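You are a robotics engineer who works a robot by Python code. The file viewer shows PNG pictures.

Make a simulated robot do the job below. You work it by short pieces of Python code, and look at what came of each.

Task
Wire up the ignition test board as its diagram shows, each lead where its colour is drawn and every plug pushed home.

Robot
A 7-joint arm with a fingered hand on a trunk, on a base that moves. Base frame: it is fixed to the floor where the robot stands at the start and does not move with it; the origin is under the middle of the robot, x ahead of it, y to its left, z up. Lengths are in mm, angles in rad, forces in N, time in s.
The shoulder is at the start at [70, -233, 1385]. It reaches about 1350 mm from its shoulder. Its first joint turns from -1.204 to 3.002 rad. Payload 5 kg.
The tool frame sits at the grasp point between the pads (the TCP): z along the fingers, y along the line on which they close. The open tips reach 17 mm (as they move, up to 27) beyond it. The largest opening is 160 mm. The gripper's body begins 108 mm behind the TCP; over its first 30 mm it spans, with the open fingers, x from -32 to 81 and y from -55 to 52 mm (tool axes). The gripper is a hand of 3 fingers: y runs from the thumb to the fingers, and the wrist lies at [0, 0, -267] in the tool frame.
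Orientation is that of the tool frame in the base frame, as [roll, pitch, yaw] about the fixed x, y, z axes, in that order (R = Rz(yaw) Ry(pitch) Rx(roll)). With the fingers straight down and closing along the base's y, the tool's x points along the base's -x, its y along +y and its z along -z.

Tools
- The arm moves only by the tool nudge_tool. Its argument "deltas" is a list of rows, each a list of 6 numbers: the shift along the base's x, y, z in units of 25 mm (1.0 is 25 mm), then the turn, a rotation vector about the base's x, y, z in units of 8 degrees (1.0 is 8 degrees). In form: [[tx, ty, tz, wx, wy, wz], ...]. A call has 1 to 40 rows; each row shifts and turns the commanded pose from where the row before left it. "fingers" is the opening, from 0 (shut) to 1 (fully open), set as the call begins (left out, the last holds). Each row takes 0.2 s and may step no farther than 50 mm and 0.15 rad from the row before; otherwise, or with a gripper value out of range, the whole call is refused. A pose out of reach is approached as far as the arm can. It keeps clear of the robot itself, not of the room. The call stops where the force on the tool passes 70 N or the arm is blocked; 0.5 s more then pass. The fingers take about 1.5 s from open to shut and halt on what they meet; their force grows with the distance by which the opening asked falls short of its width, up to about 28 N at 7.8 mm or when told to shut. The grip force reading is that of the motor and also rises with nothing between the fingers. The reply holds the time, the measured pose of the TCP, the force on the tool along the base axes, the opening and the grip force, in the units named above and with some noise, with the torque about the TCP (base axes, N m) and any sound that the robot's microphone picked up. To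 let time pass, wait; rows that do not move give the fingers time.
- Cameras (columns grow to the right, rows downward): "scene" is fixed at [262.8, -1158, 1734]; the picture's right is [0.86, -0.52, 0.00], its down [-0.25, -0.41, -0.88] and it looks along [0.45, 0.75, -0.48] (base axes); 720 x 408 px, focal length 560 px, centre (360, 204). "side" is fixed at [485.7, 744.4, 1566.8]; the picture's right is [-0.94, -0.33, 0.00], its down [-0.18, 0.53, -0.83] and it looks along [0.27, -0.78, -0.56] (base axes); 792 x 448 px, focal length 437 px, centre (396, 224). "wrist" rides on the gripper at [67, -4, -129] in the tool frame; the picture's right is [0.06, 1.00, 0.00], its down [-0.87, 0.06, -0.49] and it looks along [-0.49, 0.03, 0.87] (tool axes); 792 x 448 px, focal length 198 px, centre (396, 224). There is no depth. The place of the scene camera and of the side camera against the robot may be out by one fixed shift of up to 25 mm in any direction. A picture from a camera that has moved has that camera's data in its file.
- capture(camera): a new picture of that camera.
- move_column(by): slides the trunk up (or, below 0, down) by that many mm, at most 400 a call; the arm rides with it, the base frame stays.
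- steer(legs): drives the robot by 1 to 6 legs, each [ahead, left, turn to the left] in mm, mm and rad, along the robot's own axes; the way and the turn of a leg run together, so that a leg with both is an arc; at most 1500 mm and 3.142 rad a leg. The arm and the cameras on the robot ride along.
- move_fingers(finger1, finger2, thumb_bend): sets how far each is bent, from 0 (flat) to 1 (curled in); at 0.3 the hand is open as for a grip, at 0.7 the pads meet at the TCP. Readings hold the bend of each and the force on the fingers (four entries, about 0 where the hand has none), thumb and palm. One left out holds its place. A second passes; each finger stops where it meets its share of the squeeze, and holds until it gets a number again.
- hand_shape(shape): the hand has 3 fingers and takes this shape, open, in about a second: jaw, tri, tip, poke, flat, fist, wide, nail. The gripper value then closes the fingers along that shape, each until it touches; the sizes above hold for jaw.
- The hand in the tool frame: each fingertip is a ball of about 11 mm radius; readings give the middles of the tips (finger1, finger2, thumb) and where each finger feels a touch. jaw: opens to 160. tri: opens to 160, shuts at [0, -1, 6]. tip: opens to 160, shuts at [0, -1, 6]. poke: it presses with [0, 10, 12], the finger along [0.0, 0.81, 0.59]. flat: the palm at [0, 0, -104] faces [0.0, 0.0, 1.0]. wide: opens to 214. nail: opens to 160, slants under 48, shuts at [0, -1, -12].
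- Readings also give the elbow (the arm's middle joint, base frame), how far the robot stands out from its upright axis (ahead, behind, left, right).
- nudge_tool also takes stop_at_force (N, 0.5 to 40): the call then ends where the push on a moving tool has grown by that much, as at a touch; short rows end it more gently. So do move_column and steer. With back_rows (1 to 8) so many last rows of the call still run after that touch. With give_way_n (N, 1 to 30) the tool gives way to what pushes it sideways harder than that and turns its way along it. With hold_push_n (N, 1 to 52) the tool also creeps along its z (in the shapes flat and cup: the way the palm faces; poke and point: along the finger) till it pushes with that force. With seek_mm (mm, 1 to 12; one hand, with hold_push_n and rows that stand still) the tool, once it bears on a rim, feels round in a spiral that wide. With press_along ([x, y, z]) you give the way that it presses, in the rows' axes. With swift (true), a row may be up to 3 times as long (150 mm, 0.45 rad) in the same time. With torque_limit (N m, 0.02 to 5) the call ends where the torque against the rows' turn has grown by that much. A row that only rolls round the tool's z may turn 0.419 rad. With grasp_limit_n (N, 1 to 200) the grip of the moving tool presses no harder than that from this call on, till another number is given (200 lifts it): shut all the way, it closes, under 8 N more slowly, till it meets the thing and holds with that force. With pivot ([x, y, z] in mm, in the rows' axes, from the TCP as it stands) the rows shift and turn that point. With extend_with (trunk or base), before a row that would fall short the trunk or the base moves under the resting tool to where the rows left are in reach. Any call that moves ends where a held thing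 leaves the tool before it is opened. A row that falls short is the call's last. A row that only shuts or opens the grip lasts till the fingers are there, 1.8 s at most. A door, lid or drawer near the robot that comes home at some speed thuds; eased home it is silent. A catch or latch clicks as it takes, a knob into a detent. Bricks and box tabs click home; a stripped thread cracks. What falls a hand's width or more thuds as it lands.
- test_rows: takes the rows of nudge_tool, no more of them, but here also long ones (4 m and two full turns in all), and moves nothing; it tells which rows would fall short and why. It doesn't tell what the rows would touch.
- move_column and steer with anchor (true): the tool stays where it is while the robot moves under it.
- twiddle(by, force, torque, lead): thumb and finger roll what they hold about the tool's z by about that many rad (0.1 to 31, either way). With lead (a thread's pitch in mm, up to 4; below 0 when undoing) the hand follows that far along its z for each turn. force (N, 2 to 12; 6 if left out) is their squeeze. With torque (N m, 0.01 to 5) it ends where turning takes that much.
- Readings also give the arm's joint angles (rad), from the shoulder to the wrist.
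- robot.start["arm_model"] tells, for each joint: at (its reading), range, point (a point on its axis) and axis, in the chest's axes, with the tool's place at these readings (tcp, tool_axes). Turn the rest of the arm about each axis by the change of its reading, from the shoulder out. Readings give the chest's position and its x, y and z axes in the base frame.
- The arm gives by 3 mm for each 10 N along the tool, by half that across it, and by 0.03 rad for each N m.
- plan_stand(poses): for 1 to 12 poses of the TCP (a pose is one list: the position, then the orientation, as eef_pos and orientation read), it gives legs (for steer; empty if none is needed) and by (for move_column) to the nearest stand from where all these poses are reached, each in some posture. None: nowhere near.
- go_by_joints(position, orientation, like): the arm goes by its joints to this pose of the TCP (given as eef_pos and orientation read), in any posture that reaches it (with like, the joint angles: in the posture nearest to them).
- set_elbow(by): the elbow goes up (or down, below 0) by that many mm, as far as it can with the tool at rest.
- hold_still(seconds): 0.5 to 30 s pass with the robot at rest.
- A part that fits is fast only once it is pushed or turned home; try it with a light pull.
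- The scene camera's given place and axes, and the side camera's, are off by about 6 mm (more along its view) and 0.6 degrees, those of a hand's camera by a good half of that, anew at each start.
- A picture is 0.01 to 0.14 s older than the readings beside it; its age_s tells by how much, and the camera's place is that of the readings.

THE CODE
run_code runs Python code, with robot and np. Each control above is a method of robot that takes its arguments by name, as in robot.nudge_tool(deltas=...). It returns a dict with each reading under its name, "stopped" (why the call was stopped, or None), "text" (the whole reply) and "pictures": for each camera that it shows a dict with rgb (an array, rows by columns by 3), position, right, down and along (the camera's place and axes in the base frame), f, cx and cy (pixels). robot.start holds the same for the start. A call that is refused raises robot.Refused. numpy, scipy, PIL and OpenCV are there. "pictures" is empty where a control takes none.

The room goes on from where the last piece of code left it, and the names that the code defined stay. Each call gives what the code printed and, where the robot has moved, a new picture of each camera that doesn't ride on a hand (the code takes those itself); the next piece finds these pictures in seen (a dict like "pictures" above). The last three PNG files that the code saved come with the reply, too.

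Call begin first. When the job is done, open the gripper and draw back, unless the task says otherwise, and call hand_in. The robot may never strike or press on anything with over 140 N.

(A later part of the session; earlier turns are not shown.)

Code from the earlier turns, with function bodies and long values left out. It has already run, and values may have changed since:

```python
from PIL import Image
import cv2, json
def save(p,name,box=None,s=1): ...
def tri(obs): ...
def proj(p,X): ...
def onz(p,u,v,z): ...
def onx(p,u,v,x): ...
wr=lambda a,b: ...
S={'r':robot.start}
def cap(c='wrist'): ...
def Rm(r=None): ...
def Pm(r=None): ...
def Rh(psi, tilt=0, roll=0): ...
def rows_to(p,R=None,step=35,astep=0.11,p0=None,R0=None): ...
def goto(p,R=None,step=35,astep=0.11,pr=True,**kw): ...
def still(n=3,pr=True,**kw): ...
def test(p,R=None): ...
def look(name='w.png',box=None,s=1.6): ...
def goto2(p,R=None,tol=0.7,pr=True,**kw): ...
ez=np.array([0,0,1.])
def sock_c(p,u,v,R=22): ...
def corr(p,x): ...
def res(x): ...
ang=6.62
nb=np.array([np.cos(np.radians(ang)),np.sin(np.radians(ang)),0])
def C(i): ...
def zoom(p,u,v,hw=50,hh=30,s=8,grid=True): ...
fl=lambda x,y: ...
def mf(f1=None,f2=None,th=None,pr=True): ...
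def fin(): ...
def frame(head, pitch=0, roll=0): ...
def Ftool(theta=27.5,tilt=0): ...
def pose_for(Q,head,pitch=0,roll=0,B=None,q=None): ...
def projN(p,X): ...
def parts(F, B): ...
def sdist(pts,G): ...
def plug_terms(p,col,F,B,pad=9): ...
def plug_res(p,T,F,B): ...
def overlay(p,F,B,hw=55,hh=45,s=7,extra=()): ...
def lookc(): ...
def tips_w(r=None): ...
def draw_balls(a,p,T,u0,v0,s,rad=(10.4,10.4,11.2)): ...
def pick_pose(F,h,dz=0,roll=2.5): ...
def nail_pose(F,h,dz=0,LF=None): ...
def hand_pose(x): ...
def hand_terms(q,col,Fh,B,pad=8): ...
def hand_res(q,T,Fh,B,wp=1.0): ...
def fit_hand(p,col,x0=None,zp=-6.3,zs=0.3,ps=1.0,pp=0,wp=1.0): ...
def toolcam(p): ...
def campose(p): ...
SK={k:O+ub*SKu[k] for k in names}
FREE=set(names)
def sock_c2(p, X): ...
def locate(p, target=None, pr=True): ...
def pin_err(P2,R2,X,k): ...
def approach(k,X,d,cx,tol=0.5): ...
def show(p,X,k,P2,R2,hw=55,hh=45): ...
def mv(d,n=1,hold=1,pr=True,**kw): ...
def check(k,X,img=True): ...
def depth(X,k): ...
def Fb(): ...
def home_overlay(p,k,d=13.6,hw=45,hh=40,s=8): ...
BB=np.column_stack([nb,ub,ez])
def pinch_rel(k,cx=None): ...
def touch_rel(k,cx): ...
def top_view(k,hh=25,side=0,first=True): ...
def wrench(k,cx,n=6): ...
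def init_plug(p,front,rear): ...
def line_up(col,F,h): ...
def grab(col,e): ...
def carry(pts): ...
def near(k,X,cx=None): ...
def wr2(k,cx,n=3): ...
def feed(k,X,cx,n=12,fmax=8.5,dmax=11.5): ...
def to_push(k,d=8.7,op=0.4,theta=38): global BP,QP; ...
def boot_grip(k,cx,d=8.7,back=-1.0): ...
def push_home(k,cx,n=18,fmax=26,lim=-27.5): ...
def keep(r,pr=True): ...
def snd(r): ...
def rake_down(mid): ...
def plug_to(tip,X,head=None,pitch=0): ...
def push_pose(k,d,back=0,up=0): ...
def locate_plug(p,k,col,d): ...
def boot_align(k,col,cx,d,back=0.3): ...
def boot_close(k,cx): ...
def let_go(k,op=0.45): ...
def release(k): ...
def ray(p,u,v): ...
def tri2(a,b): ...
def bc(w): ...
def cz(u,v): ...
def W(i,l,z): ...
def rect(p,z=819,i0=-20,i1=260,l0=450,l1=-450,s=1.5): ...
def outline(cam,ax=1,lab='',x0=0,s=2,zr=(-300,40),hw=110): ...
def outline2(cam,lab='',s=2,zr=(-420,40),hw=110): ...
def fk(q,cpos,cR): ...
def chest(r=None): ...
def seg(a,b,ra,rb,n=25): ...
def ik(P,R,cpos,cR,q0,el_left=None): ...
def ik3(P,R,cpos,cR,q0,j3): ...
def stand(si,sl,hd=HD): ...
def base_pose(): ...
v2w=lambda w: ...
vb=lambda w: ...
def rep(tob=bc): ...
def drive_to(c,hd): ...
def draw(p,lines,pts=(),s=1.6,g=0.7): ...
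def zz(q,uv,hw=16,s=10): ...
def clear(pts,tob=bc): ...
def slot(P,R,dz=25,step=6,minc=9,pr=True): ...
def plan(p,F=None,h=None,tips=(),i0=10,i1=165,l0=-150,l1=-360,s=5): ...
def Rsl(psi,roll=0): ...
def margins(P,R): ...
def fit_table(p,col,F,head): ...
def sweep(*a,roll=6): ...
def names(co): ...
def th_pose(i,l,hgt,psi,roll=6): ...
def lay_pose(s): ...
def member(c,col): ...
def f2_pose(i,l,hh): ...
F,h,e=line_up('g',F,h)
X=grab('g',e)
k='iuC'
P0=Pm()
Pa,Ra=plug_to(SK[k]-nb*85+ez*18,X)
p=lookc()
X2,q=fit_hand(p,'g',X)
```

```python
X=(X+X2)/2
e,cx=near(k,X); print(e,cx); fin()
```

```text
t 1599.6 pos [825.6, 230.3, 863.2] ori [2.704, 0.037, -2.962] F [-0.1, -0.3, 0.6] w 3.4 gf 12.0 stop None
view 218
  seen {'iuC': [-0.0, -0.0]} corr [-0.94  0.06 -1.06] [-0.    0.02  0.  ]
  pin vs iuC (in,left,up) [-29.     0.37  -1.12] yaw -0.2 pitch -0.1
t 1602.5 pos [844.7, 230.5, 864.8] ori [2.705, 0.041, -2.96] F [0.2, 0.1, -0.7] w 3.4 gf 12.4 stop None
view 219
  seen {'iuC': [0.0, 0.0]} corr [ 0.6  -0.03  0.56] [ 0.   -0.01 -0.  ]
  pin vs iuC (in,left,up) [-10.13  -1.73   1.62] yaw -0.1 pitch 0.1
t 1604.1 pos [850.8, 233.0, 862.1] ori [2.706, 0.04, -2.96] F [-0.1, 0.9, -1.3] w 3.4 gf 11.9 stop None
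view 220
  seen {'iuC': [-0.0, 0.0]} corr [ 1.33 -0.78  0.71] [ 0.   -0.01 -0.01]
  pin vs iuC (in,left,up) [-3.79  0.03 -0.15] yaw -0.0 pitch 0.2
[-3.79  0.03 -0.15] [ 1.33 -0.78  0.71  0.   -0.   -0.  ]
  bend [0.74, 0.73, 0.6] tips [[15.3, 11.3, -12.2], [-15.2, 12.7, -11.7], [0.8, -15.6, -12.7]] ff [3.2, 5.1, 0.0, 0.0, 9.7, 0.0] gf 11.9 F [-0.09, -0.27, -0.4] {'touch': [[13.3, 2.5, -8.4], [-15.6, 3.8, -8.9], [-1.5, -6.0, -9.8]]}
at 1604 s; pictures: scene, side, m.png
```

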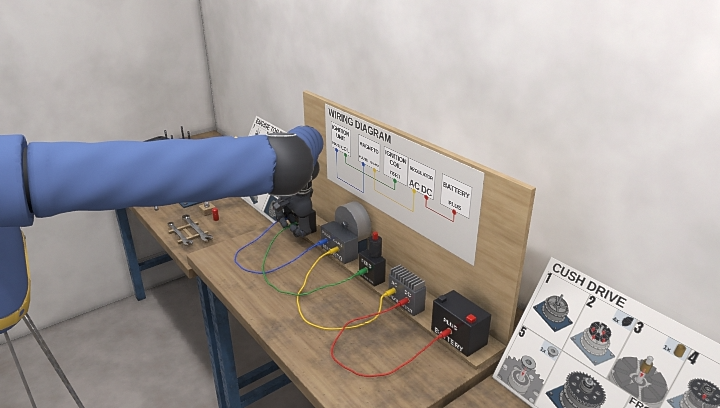

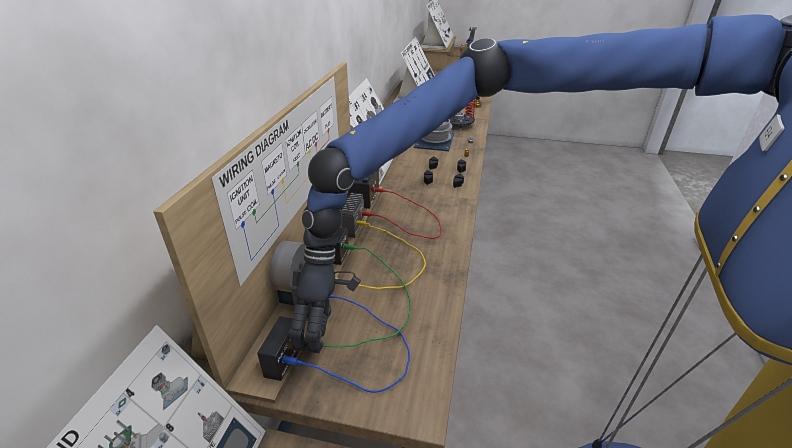

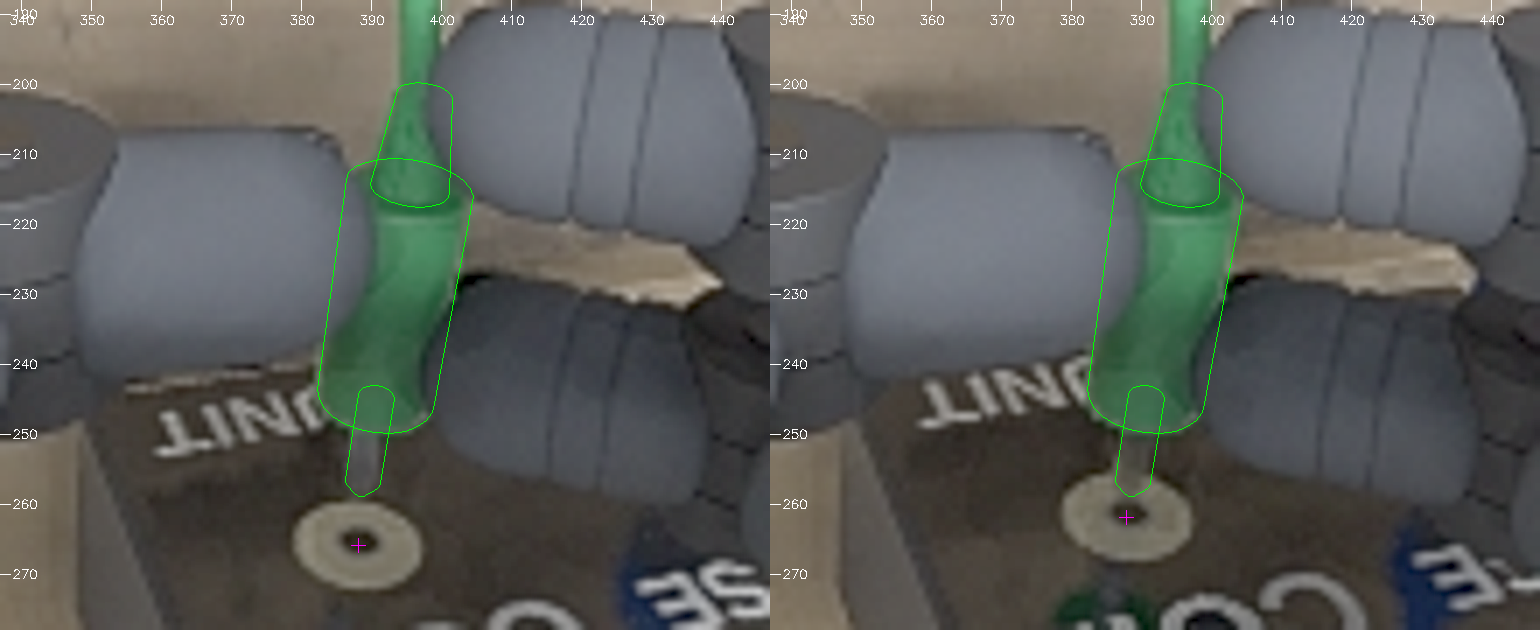

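```python
mv([2.5,-e[1]*0.7,-e[2]-0.3],2,0)
e=feed(k,X,cx,fmax=7)
```

```text
t 1604.8 pos [852.6, 232.8, 862.8] ori [2.706, 0.04, -2.96] F [-0.4, -0.1, -0.1] w 3.4 gf 11.8 stop None
  d [-0.69 -0.8   0.17] F [-0.1   0.08 -0.09] M [-16.32  -0.66  -2.5 ] [3.1, 5.1, 0.0, 0.1, 9.5, 0.0] [-15.0, 3.2, -9.2]
  d [ 1.06 -1.31  0.07] F [-0.17  0.01  0.11] M [-14.16  -3.55 -23.39] [3.1, 5.2, 0.0, 0.0, 9.6, 0.0] [-14.3, 3.9, -8.7]
  d [ 3.46 -1.49  0.77] F [-0.54  0.68 -0.2 ] M [-18.33 -14.55  -4.25] [3.3, 5.4, 0.1, 0.0, 9.4, 0.0] [-15.5, 3.9, -8.7]
  d [ 4.06 -1.37  1.07] F [-1.3   0.18  0.26] M [ 3.07  0.7  -6.82] [3.1, 5.7, 0.1, 0.1, 9.5, 0.0] [-14.4, 4.0, -9.1]
  d [ 5.33 -0.03  0.15] F [-3.63  0.11  0.07] M [ 4.38 -4.58 20.76] [3.1, 5.7, 0.0, 0.0, 9.7, 0.0] [-15.2, 4.2, -8.8]
  d [ 6.9  -1.22  1.35] F [-2.94 -0.01  0.3 ] M [ 7.7  -2.82 -4.42] [3.2, 5.5, 0.0, 0.0, 9.5, 0.0] [-14.7, 3.4, -9.2]
  d [ 6.51 -0.26  0.35] F [-3.33 -0.11  0.38] M [-6.73 -3.54 18.97] [3.1, 5.5, 0.1, 0.0, 9.6, 0.0] [-14.6, 3.9, -8.8]
  d [ 8.11 -0.32  1.04] F [-5.2   0.28  0.77] M [ -4.65 -24.   -10.16] [3.2, 6.1, 0.0, 0.1, 9.4, 0.0] [-14.6, 3.4, -9.0]
  d [9.07 0.07 0.04] F [-7.45 -0.59  0.99] M [1.94 1.35 5.37] [3.3, 5.5, 0.0, 0.1, 9.8, 0.0] [-15.4, 4.2, -8.7]
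view 221
  seen {} corr [0. 0. 0.] [0. 0. 0.]
  pin vs iuC (in,left,up) [ 6.73 -0.48 -0.25] yaw 0.0 pitch 0.1
at 1622 s; pictures: scene, side, m.png
```

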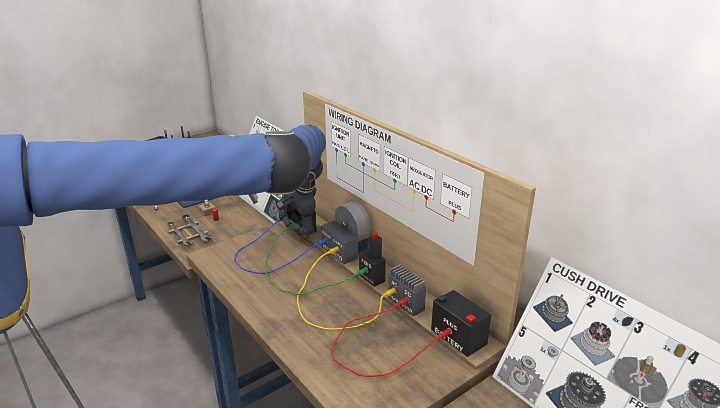

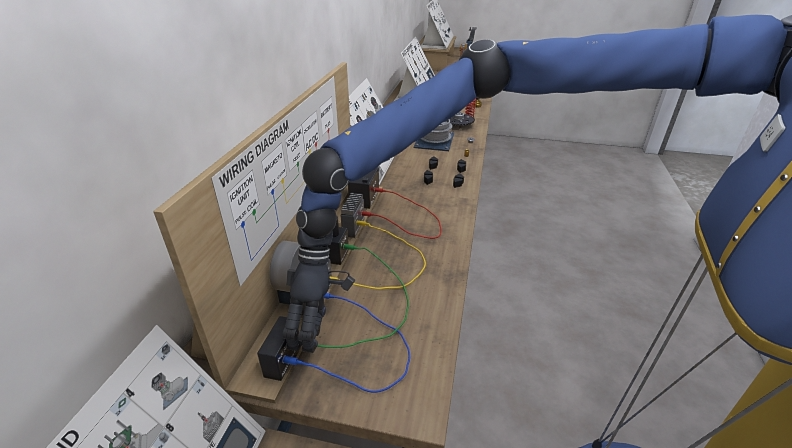

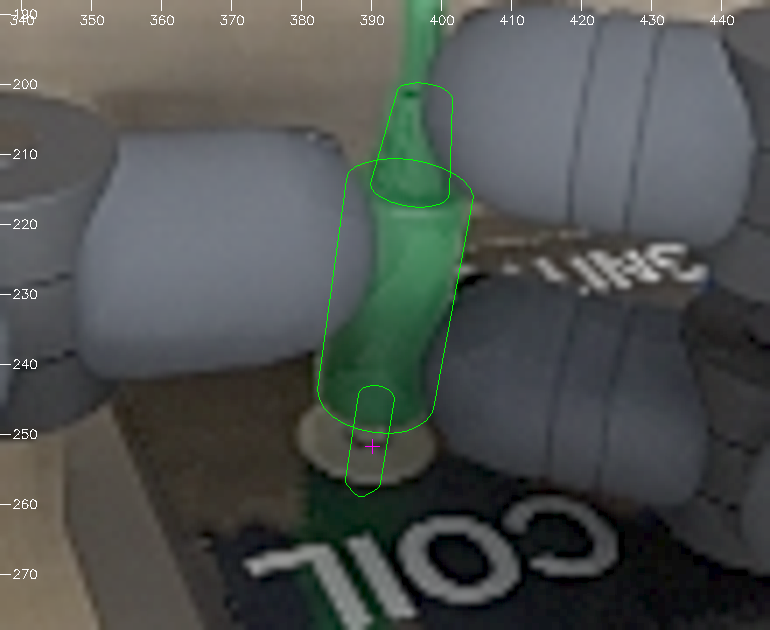

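```python
mv([0.5,0,0],1,2); print(Fb()); fin()
FREE.discard(k); PR=25
b=release(k)
Image.fromarray((255*(b/255.)**0.6).astype(np.uint8)).save('m.png')
BP=Ftool(38,45); p_,R_=push_pose(k,8.3,0.3,0.3)
print('cam',bc(p_+R_@np.array([75,-4,-140])),'wrist',bc(p_+R_@np.array([0,0,-267])),'thumb knuckle',bc(p_+R_@np.array([0,-68,-50])),'palm',bc(p_+R_@np.array([0,-40,-125])))
test(p_+ez*45,R_)
```

```text
t 1622.7 pos [863.0, 234.5, 863.7] ori [2.706, 0.042, -2.963] F [-10.8, -1.8, 1.8] w 3.4 gf 11.7 stop None
[-9.63 -0.75  1.26]
  bend [0.74, 0.73, 0.6] tips [[15.2, 9.4, -11.9], [-15.2, 12.7, -11.7], [0.8, -15.6, -12.7]] ff [3.7, 5.9, 0.0, 0.0, 9.9, 0.0] gf 11.7 F [-9.48, -1.86, 1.26] {'touch': [[14.7, 2.9, -8.4], [-14.9, 3.7, -8.8], [-1.2, -6.4, -10.4]]}
t 1623.8 pos [862.7, 234.5, 863.8] ori [2.706, 0.042, -2.963] F [-5.5, -0.5, 1.3] w 3.4 gf 12.2 stop None
[-6.63 -0.35  1.5 ]
t 1626.5 pos [861.6, 235.2, 863.7] ori [2.707, 0.04, -2.961] F [-0.2, -1.2, 0.9] w 31.8 gf 0.1 stop None
[-0.53 -0.01  0.43]
t 1627.3 pos [856.0, 233.7, 863.7] ori [2.707, 0.04, -2.962] F [-0.8, -0.1, 0.7] w 31.8 gf 0.0 stop None
  bend [0.67, 0.67, 0.52] tips [[15.7, 26.1, -11.0], [-14.8, 27.7, -12.5], [-0.5, -27.8, -13.1]] ff [0.0, 0.0, 0.0, 0.0, 0.0, 0.0] gf 0.0 F [-0.11, -0.14, -0.17] {}
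view 222
t 1628.6 pos [845.4, 232.6, 907.1] ori [2.706, 0.041, -2.961] F [-0.7, 0.1, 0.3] w 31.8 gf 0.0 stop None
cam [-287.51  241.14   80.91] wrist [-337.26  230.97  219.44] thumb knuckle [-154.21  234.74   84.56] palm [-219.44  237.47  130.9 ]
every row is in reach
fingertips at the last pose, as now bent (base frame): [[813.0, 236.0, 907.0], [827.0, 248.0, 931.0], [848.0, 196.0, 923.0]]
at 1629 s; pictures: scene, side, m.png
```

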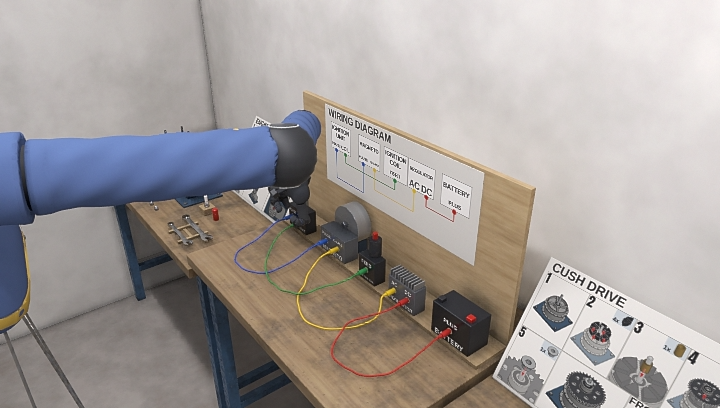

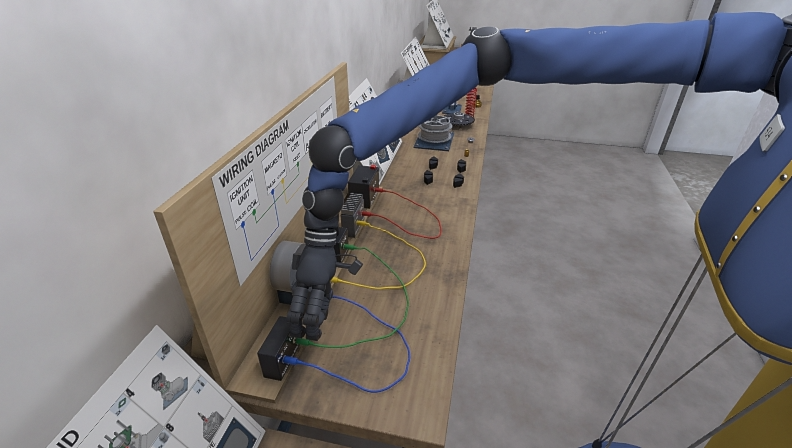

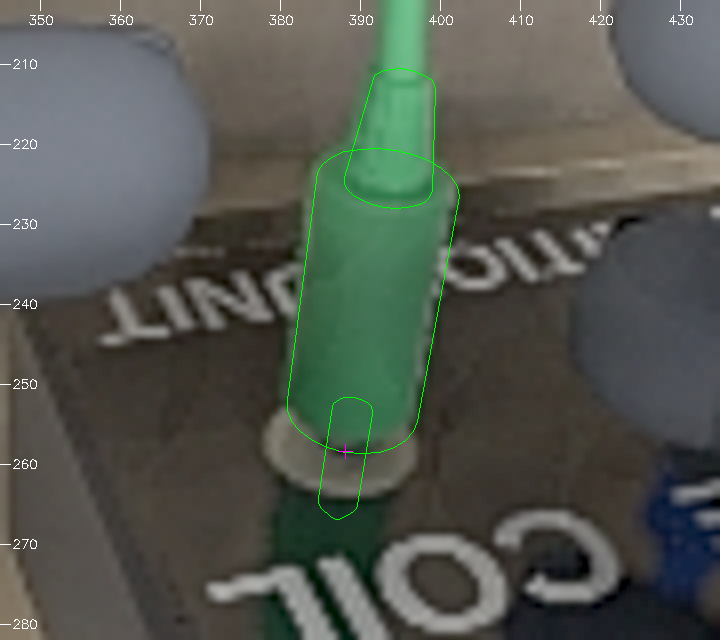

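```python
cx=to_push(k,op=0.34)
cx=boot_align(k,'g',cx,8.0)
p=lookc(); save(p,'w.png',None,1.6)
```

```text
t 1635.7 pos [840.3, 205.5, 908.7] ori [-3.049, 0.873, -2.501] F [0.2, 0.0, 0.2] w 55.8 gf 0.1 stop None
view 223
  seen {} corr [0. 0. 0.] [0. 0. 0.]
[[-72.21   8.46  21.81]
 [-55.41  19.36  44.83]
 [-30.94 -56.11  38.98]]
t 1639.0 pos [839.7, 225.9, 868.2] ori [-3.046, 0.866, -2.5] F [-0.4, -0.3, 0.2] w 55.8 gf 0.0 stop None
view 224
  plug corr [0.71 1.64 0.68] 23.4
pinch [-41.41   1.5    0.36] [ 0.05 -0.02  0.28]
view 225
  plug corr [ 0.97 -0.16 -0.22] 20.2
pinch [-39.66   1.    -0.03] [-0.08  0.13  0.09]
  bend [0.57, 0.56, 0.56] tips [[15.5, 36.8, 6.0], [-15.0, 37.9, 6.4], [0.1, -40.2, 4.9]] ff [0.0, 0.0, 0.1, 0.0, 0.0, 0.0] gf 0.1 F [-0.09, 0.12, 0.09] {}
view 226
at 1640 s; pictures: scene, side, m.png, w.png
```

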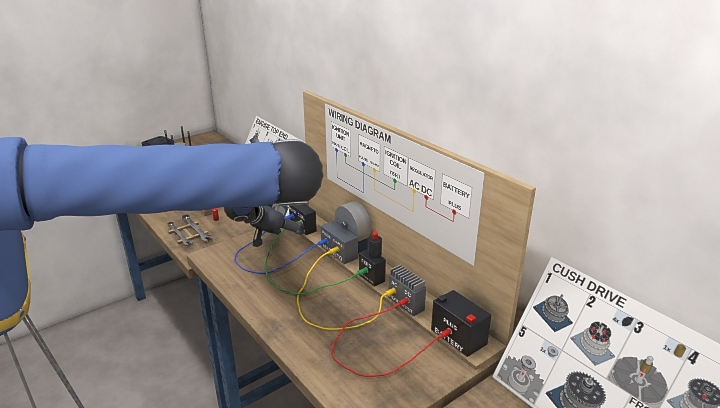

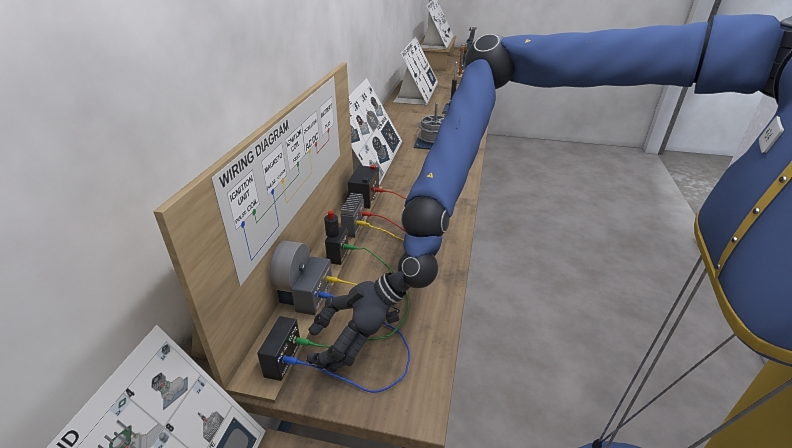

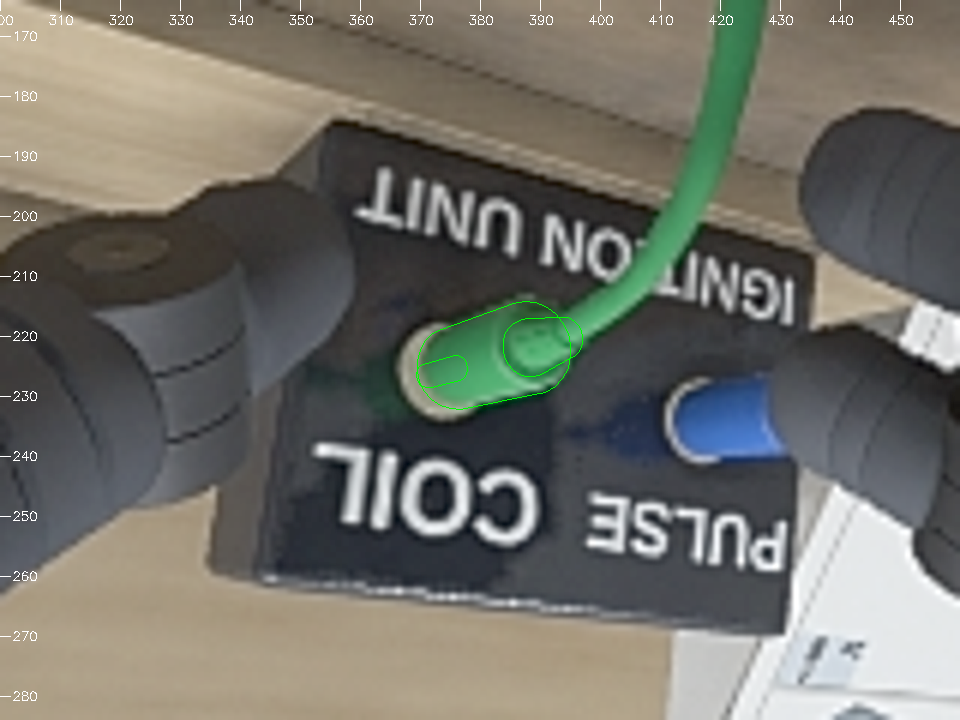

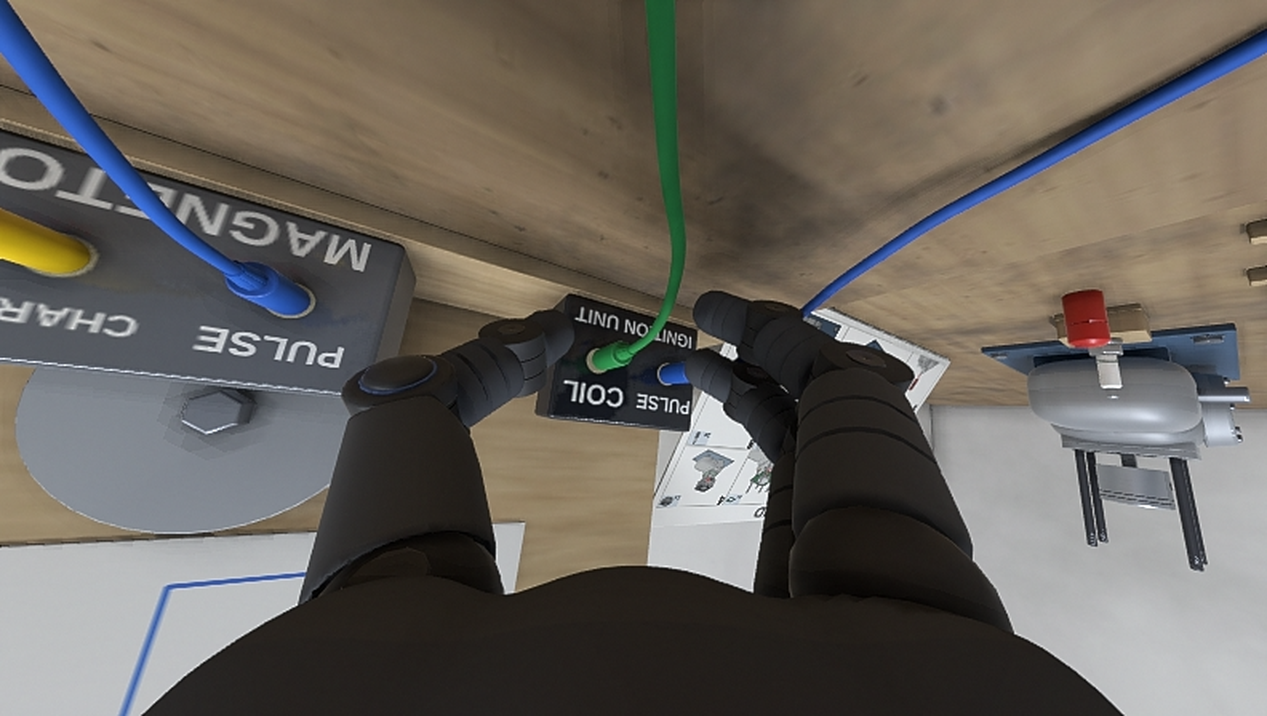

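```python
if boot_close(k,cx):
    push_home(k,cx,n=22,fmax=22)
p=lookc(); save(p,'w.png',(250,120,550,320),4)
```

```text
[0.09 0.07 0.02] [0.0, 2.5, 0.0, 0.1, 3.0, 0.0] [None, [-38.3, 3.4, 1.9], [-40.1, -2.2, -0.2]]
[ 0.53 -0.29  0.61] [0.0, 6.8, 0.0, 0.0, 7.3, 0.1] [None, [-37.7, 3.0, 1.7], [-40.5, -3.2, -1.8]]
  pinch [-39.14  -1.18   1.37] F [0.7  0.18 0.63] M [-15.05  15.08] 6.7 7.3 11.9 [[-37.5, 3.3, 1.3], [-40.4, -4.3, -2.2]]
  pinch [-37.34  -2.06  -0.24] F [-2.08  0.11  0.87] M [11.98 27.8 ] 14.1 17.2 28.5 [[-35.3, 3.6, 0.6], [-40.9, -5.2, -5.1]]
  pinch [-37.93  -1.25   0.79] F [-4.39  0.34  0.69] M [-32.88   7.19] 15.4 19.3 28.0 [[-35.7, 3.4, 1.8], [-41.6, -4.7, -4.1]]
  pinch [-37.61  -1.07   0.67] F [-7.19 -0.45  0.61] M [ -5.66 111.14] 15.9 20.4 27.9 [[-36.0, 3.6, 2.3], [-41.0, -2.3, -2.4]]
  pinch [-38.1   -0.89   0.47] F [-9.61  0.31  0.76] M [-0.06 60.58] 17.8 21.4 27.7 [[-36.8, 5.1, 2.0], [-41.6, -3.1, -2.8]]
  pinch [-37.94  -1.2    0.37] F [-10.12   1.08   0.64] M [-25.83  29.26] 18.1 21.5 27.9 [[-36.7, 4.8, 1.4], [-41.6, -4.5, -4.2]]
  pinch [-35.75  -0.55   0.27] F [-12.86   0.22   0.95] M [-17.95  84.41] 19.6 23.2 28.3 [[-33.9, 5.8, 0.6], [-40.5, -4.3, -3.7]]
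  pinch [-36.    -0.91   0.66] F [-15.29  -0.03   1.  ] M [-21.59 129.64] 20.7 24.8 27.8 [[-34.7, 6.5, 2.0], [-41.3, -3.0, -2.2]]
  ** t 1657.6 heard: snap
  pinch [-32.65  -4.12   1.28] F [-10.89   1.7    1.41] M [-16.93  -1.04] 20.5 22.8 27.9 [[-31.7, 2.4, 2.0], [-38.0, -6.6, -2.0]]
  pinch [-32.33  -4.06   1.46] F [-13.35   1.17   1.39] M [-40.8  57.6] 21.1 23.6 28.5 [[-31.9, 3.1, 2.8], [-37.8, -6.0, -2.5]]
  pinch [-30.49  -4.58   0.39] F [-15.41   1.12   2.98] M [34.92 27.51] 22.5 23.9 28.3 [[-29.2, 2.0, 1.5], [-35.8, -6.7, -2.8]]
  pinch [-30.29  -3.68  -0.04] F [-18.89   0.76   2.35] M [  3.55 104.35] 23.8 24.8 28.0 [[-27.6, 3.7, 1.7], [-34.7, -5.8, -3.9]]
  pinch [-28.8   -2.93   0.49] F [-21.65   1.71   3.45] M [ -3.03 120.02] 26.1 24.6 28.3 [[-27.2, 5.6, 1.3], [-33.8, -5.3, -3.3]]
  pinch [-28.87  -5.11   0.87] F [-24.11   2.68   3.71] M [-3.74 64.06] 28.0 24.0 28.4 [[-27.4, 2.7, 2.6], [-35.7, -6.9, -3.5]]
view 227
at 1666 s; pictures: scene, side, w.png
```

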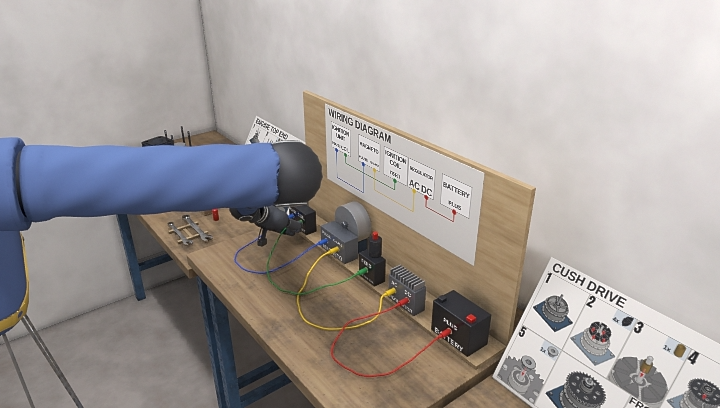

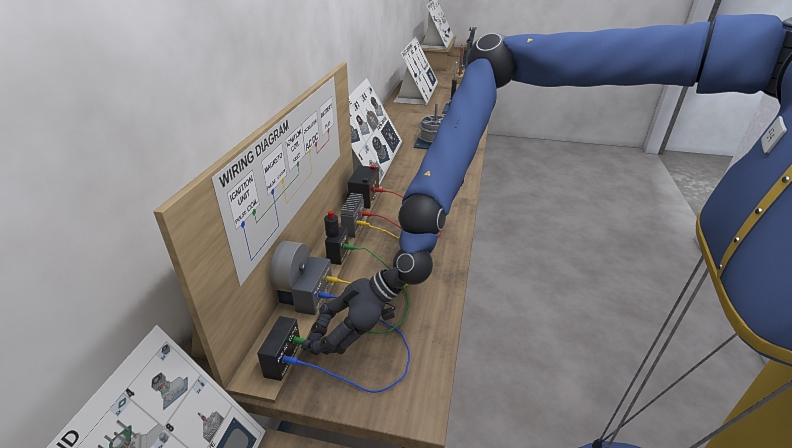

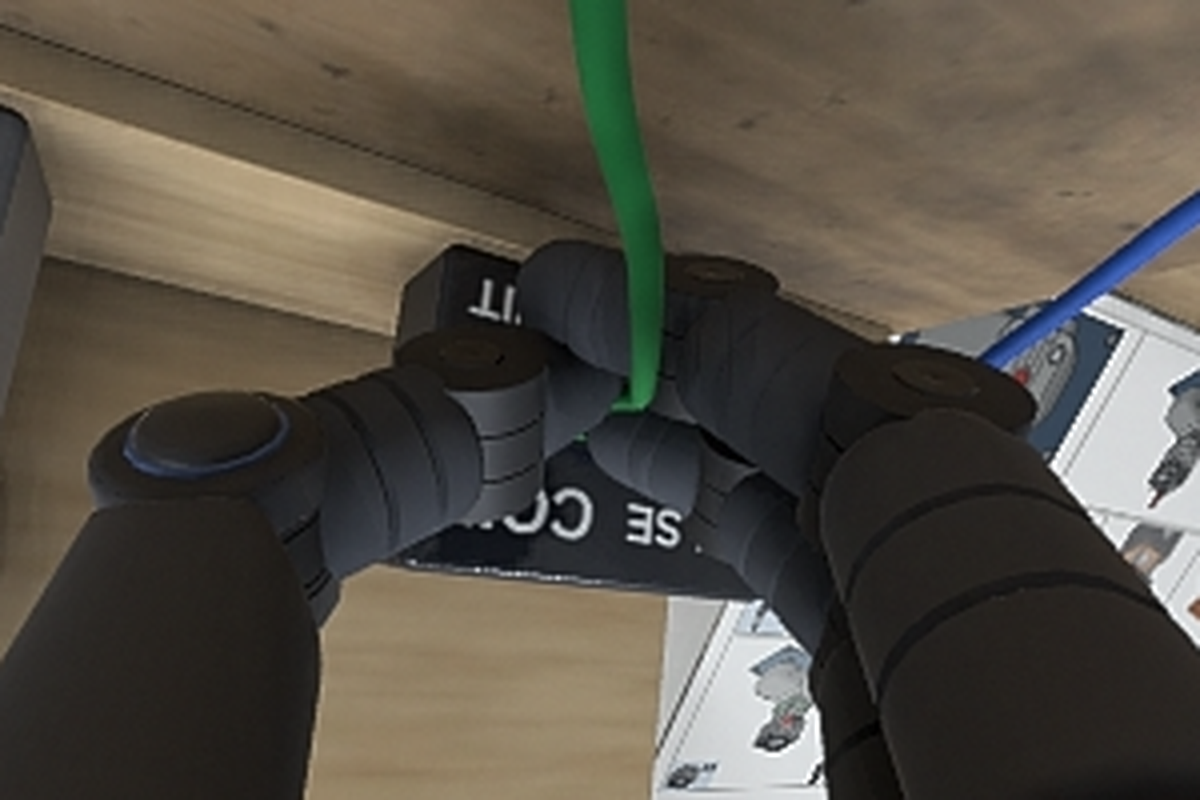

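```python
f=Fb(); mv([max(-8,f[0]/3.0),3.0,0],3,2); print(Fb())
still(4,False,fingers=0.15); print(Fb())
mv([-9,1,1],2,0,pr=False)
still(4,False,fingers=0.34); print(Fb()); fin()
p=lookc(); a=home_overlay(p,k,13.6,90,70,4)
mv([-4,-4,22],3,0,stop_at_force=4); mv([-6,-6,30],3,0,stop_at_force=4)
p=lookc(); b=home_overlay(p,k,13.6,90,70,4)
mv([-40,-5,45],5,1,stop_at_force=4)
Image.fromarray(np.hstack([a,b])).save('m.png')
p=lookc(); save(p,'w.png',None,1.6)
```

```text
t 1666.8 pos [852.1, 221.9, 868.4] ori [-3.047, 0.869, -2.499] F [-7.9, -0.6, 2.1] w 0.0 gf 28.4 stop None
[-9.06  0.24  3.07]
[-0.12  0.49  0.19]
[ 0.23 -0.08  0.08]
  bend [0.56, 0.57, 0.57] tips [[14.8, 38.2, 7.2], [-15.5, 36.7, 6.3], [0.3, -40.2, 5.3]] ff [0.0, 0.0, 0.0, 0.1, 0.1, 0.1] gf 0.1 F [0.24, -0.05, 0.08] {}
view 228
t 1673.0 pos [841.4, 216.7, 890.4] ori [-3.049, 0.862, -2.505] F [0.3, 0.7, 0.4] w 53.5 gf 0.1 stop None
t 1674.7 pos [835.2, 210.4, 919.7] ori [-3.049, 0.862, -2.505] F [0.3, -0.2, -0.4] w 53.5 gf 0.0 stop None
view 229
t 1677.5 pos [796.9, 202.0, 964.4] ori [-3.049, 0.862, -2.505] F [0.3, 0.7, 0.6] w 53.5 gf 0.0 stop None
view 230
at 1678 s; pictures: scene, side, m.png, w.png
```

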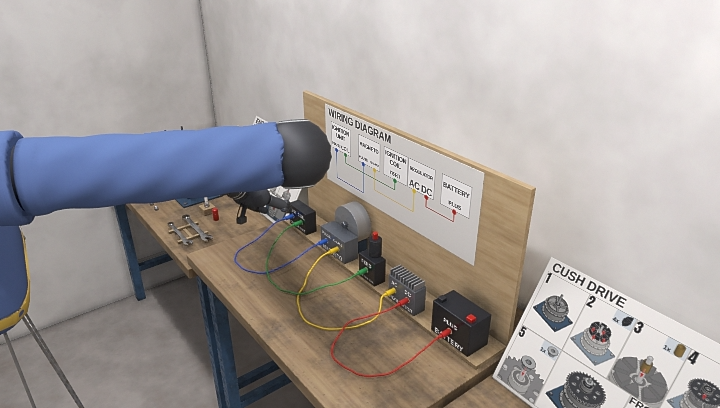

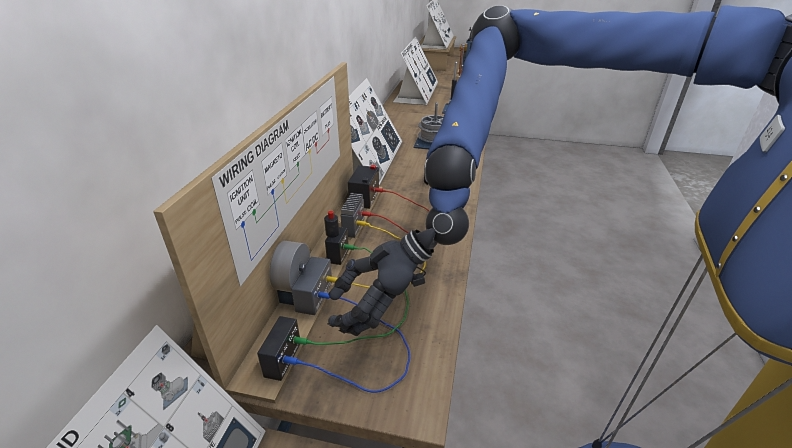

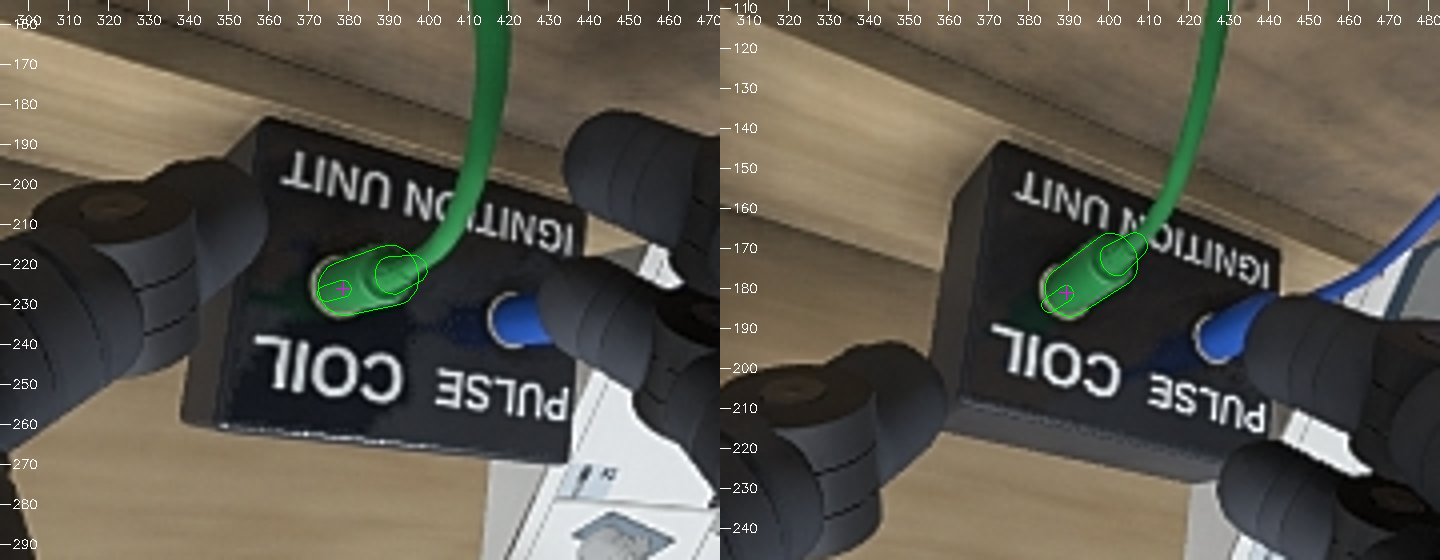

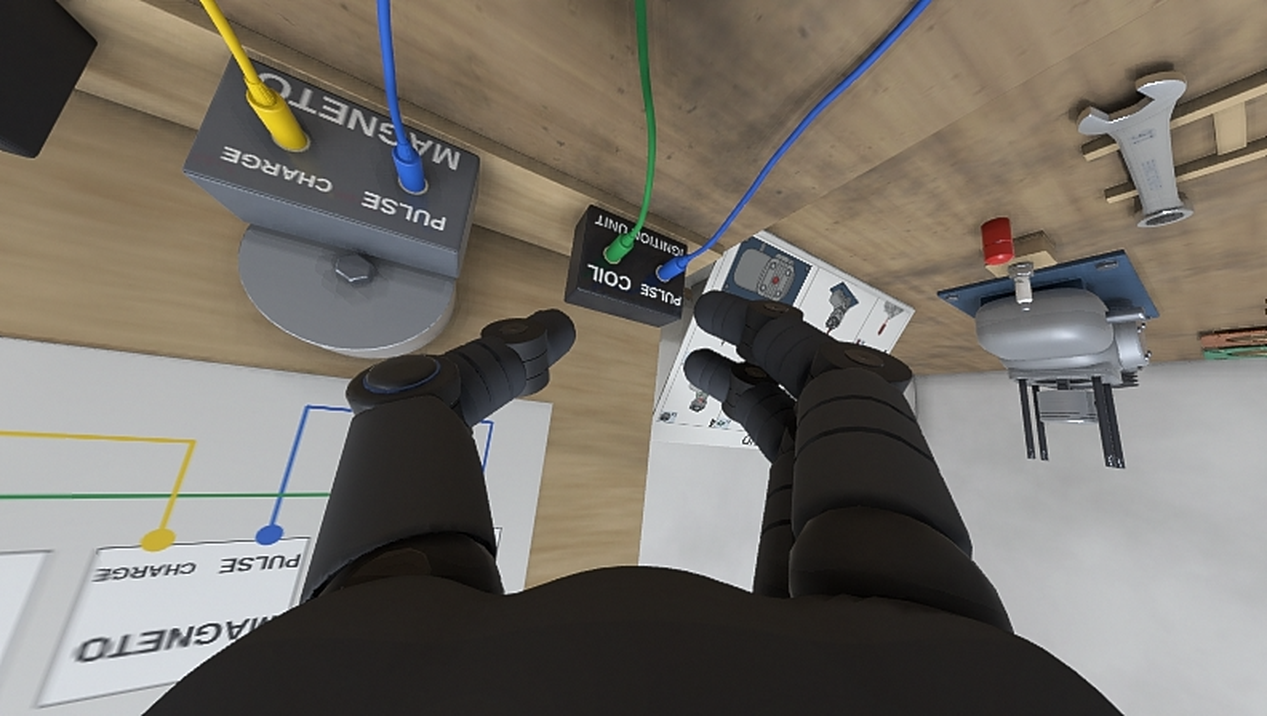

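```python
pm=SK['mgP']-nb*140+ez*120
goto(pm,Rh(ang+30),pr=False); still(3,False,fingers=0.6)
goto(pm,Rh(ang+90),pr=False); goto(pm,Rh(ang+140),pr=False); goto(pm,Rh(ang+180))
ims=[]; R_=Rh(ang+180)
for kk in ['iuP','iuC','mgP','mgC','feed','AC','DC','plus']:
    goto(SK[kk]-nb*100+ez*70,R_,pr=False)
    r=goto2(SK[kk]-nb*73+ez*40,R_,tol=1.5,pr=False); still(3,False)
    print(kk,Fb(),S['r']['finger forces'])
    p=lookc()
    u,v=proj(p,SK[kk]); a=zoom(p,u,v+12,26,34,7,grid=False); a=(255*(a/255.)**0.7).astype(np.uint8).copy()
    cv2.putText(a,kk,(8,28),0,0.9,(0,255,0),2); ims.append(a)
    goto(SK[kk]-nb*100+ez*70,R_,pr=False)
Image.fromarray(np.vstack([np.hstack(ims[:4]),np.hstack(ims[4:])])).save('m.png')
```

```text
t 1687.2 pos [766.6, 80.3, 987.3] ori [3.14, 0.004, 0.116] F [0.3, 0.4, 0.1] w 95.1 gf 0.0 stop None
iuP [-0.11  0.09  0.48] [0.1, 0.1, 0.0, 0.0, 0.0, 0.0]
view 231
iuC [ 0.17 -0.11  0.14] [0.1, 0.0, 0.1, 0.1, 0.0, 0.1]
view 232
mgP [-0.16  0.17  0.1 ] [0.0, 0.0, 0.1, 0.1, 0.1, 0.0]
view 233
mgC [ 0.15 -0.32  0.  ] [0.1, 0.1, 0.0, 0.0, 0.0, 0.0]
view 234
feed [-0.05  0.14  0.3 ] [0.0, 0.0, 0.1, 0.1, 0.1, 0.0]
view 235
AC [-0.01  0.16 -0.23] [0.0, 0.0, 0.0, 0.0, 0.1, 0.0]
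view 236
DC [0.04 0.13 0.24] [0.0, 0.0, 0.0, 0.0, 0.1, 0.1]
view 237
plus [ 0.37 -0.04 -0.3 ] [0.1, 0.1, 0.0, 0.0, 0.1, 0.0]
view 238
at 1723 s; pictures: scene, side, m.png
```

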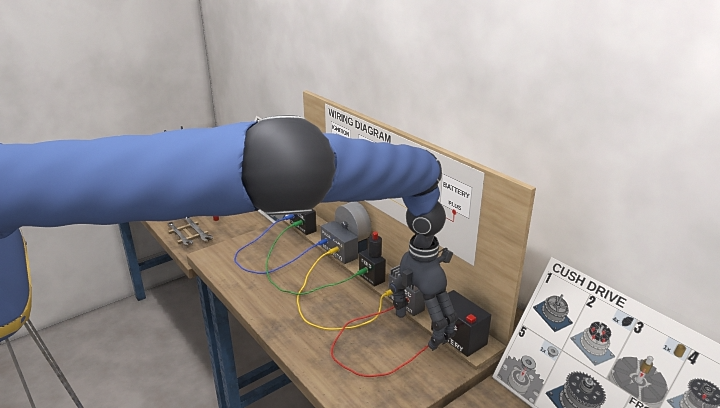

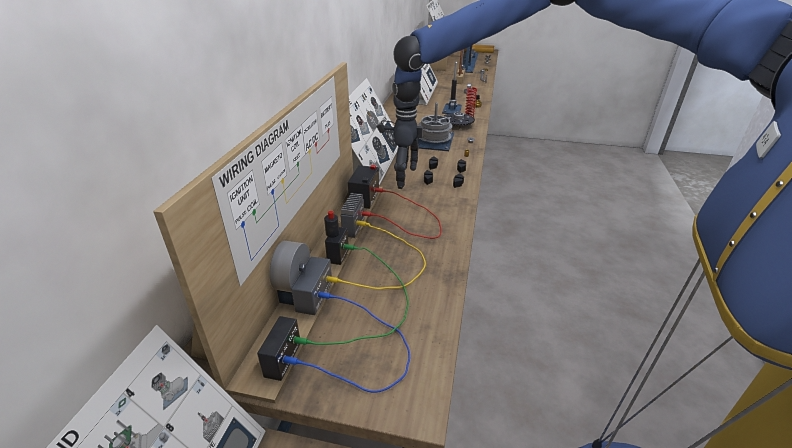

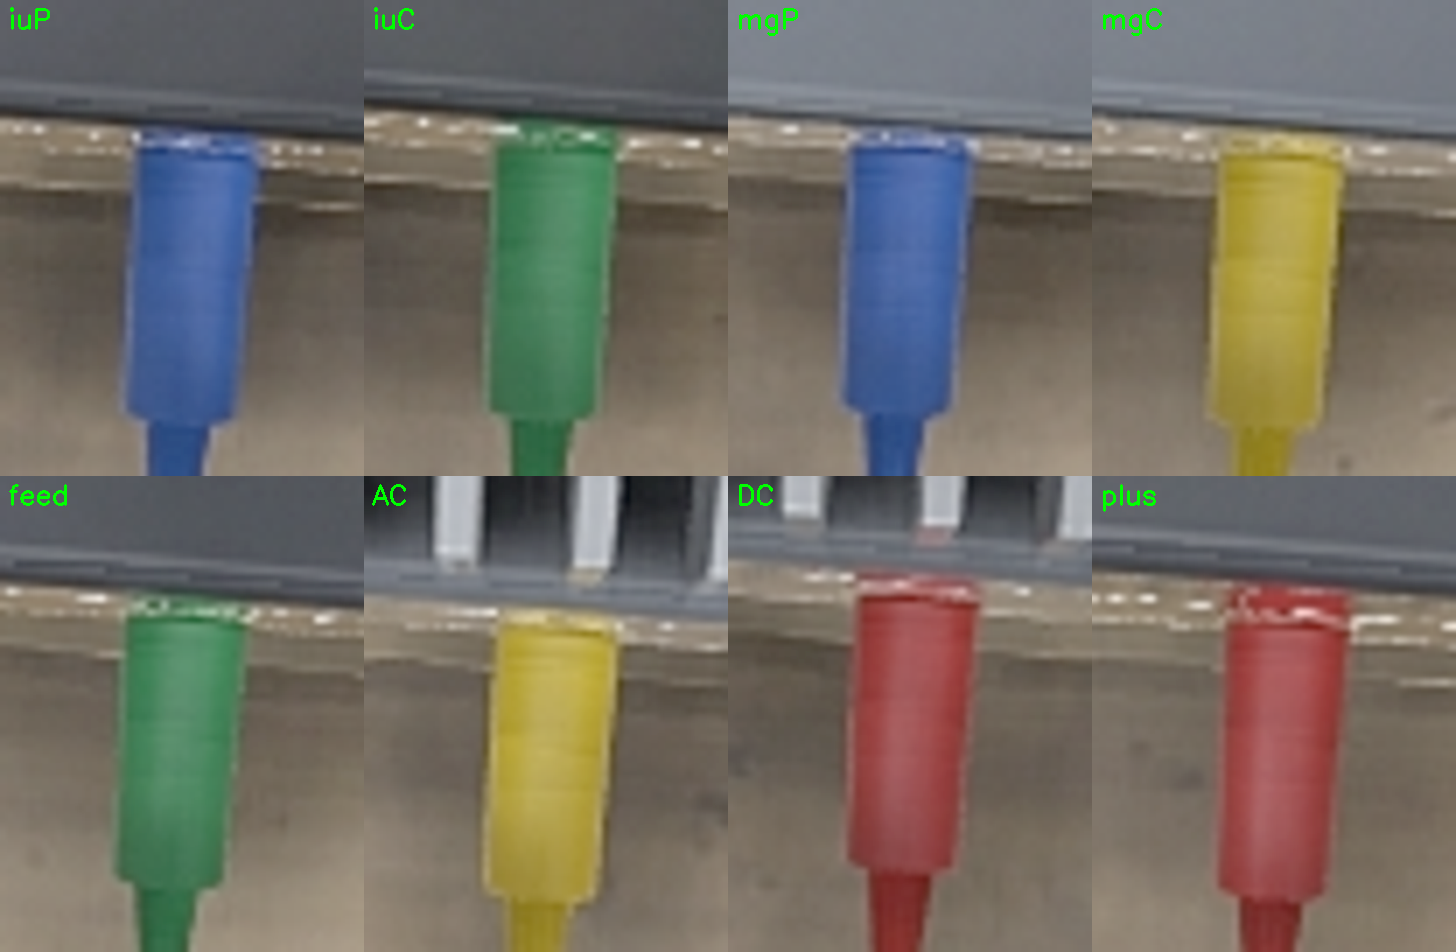

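```python
goto(np.array([740,-300,1080.]),Rh(ang+180),pr=False)
goto(np.array([680,-120,1100.]),Rh(ang+90),pr=False); goto(np.array([680,-100,1100.]),Rh(ang),pr=False)
still(6,False,fingers=1.0)
goto(W(-400,0,1090),Rh(ang,25),pr=False); still(2,False)
p=lookc(); Image.fromarray(p['rgb'][::-1,::-1]).resize((1584,896),Image.LANCZOS).save('w.png')
goto(np.array([505,150,1292.]),Rh(0)); keep(robot.hold_still(seconds=3))
s0=robot.start['pictures']
Image.fromarray(np.vstack([np.hstack([s0['scene']['rgb'],cap('scene')['rgb']])])).save('s.png')
Image.fromarray(np.hstack([s0['side']['rgb'],cap('side')['rgb']])).save('m.png')
```

```text
view 239
t 1739.5 pos [503.0, 150.2, 1295.6] ori [3.135, 0.003, -3.141] F [0.1, 0.3, 0.1] w 159.7 gf 0.2 stop None
t 1742.5 pos [503.1, 149.8, 1295.6] ori [3.135, 0.003, -3.141] F [-0.3, 1.0, 0.0] w 159.7 gf 0.1 stop None
at 1743 s; pictures: scene, side, w.png, s.png, m.png
```

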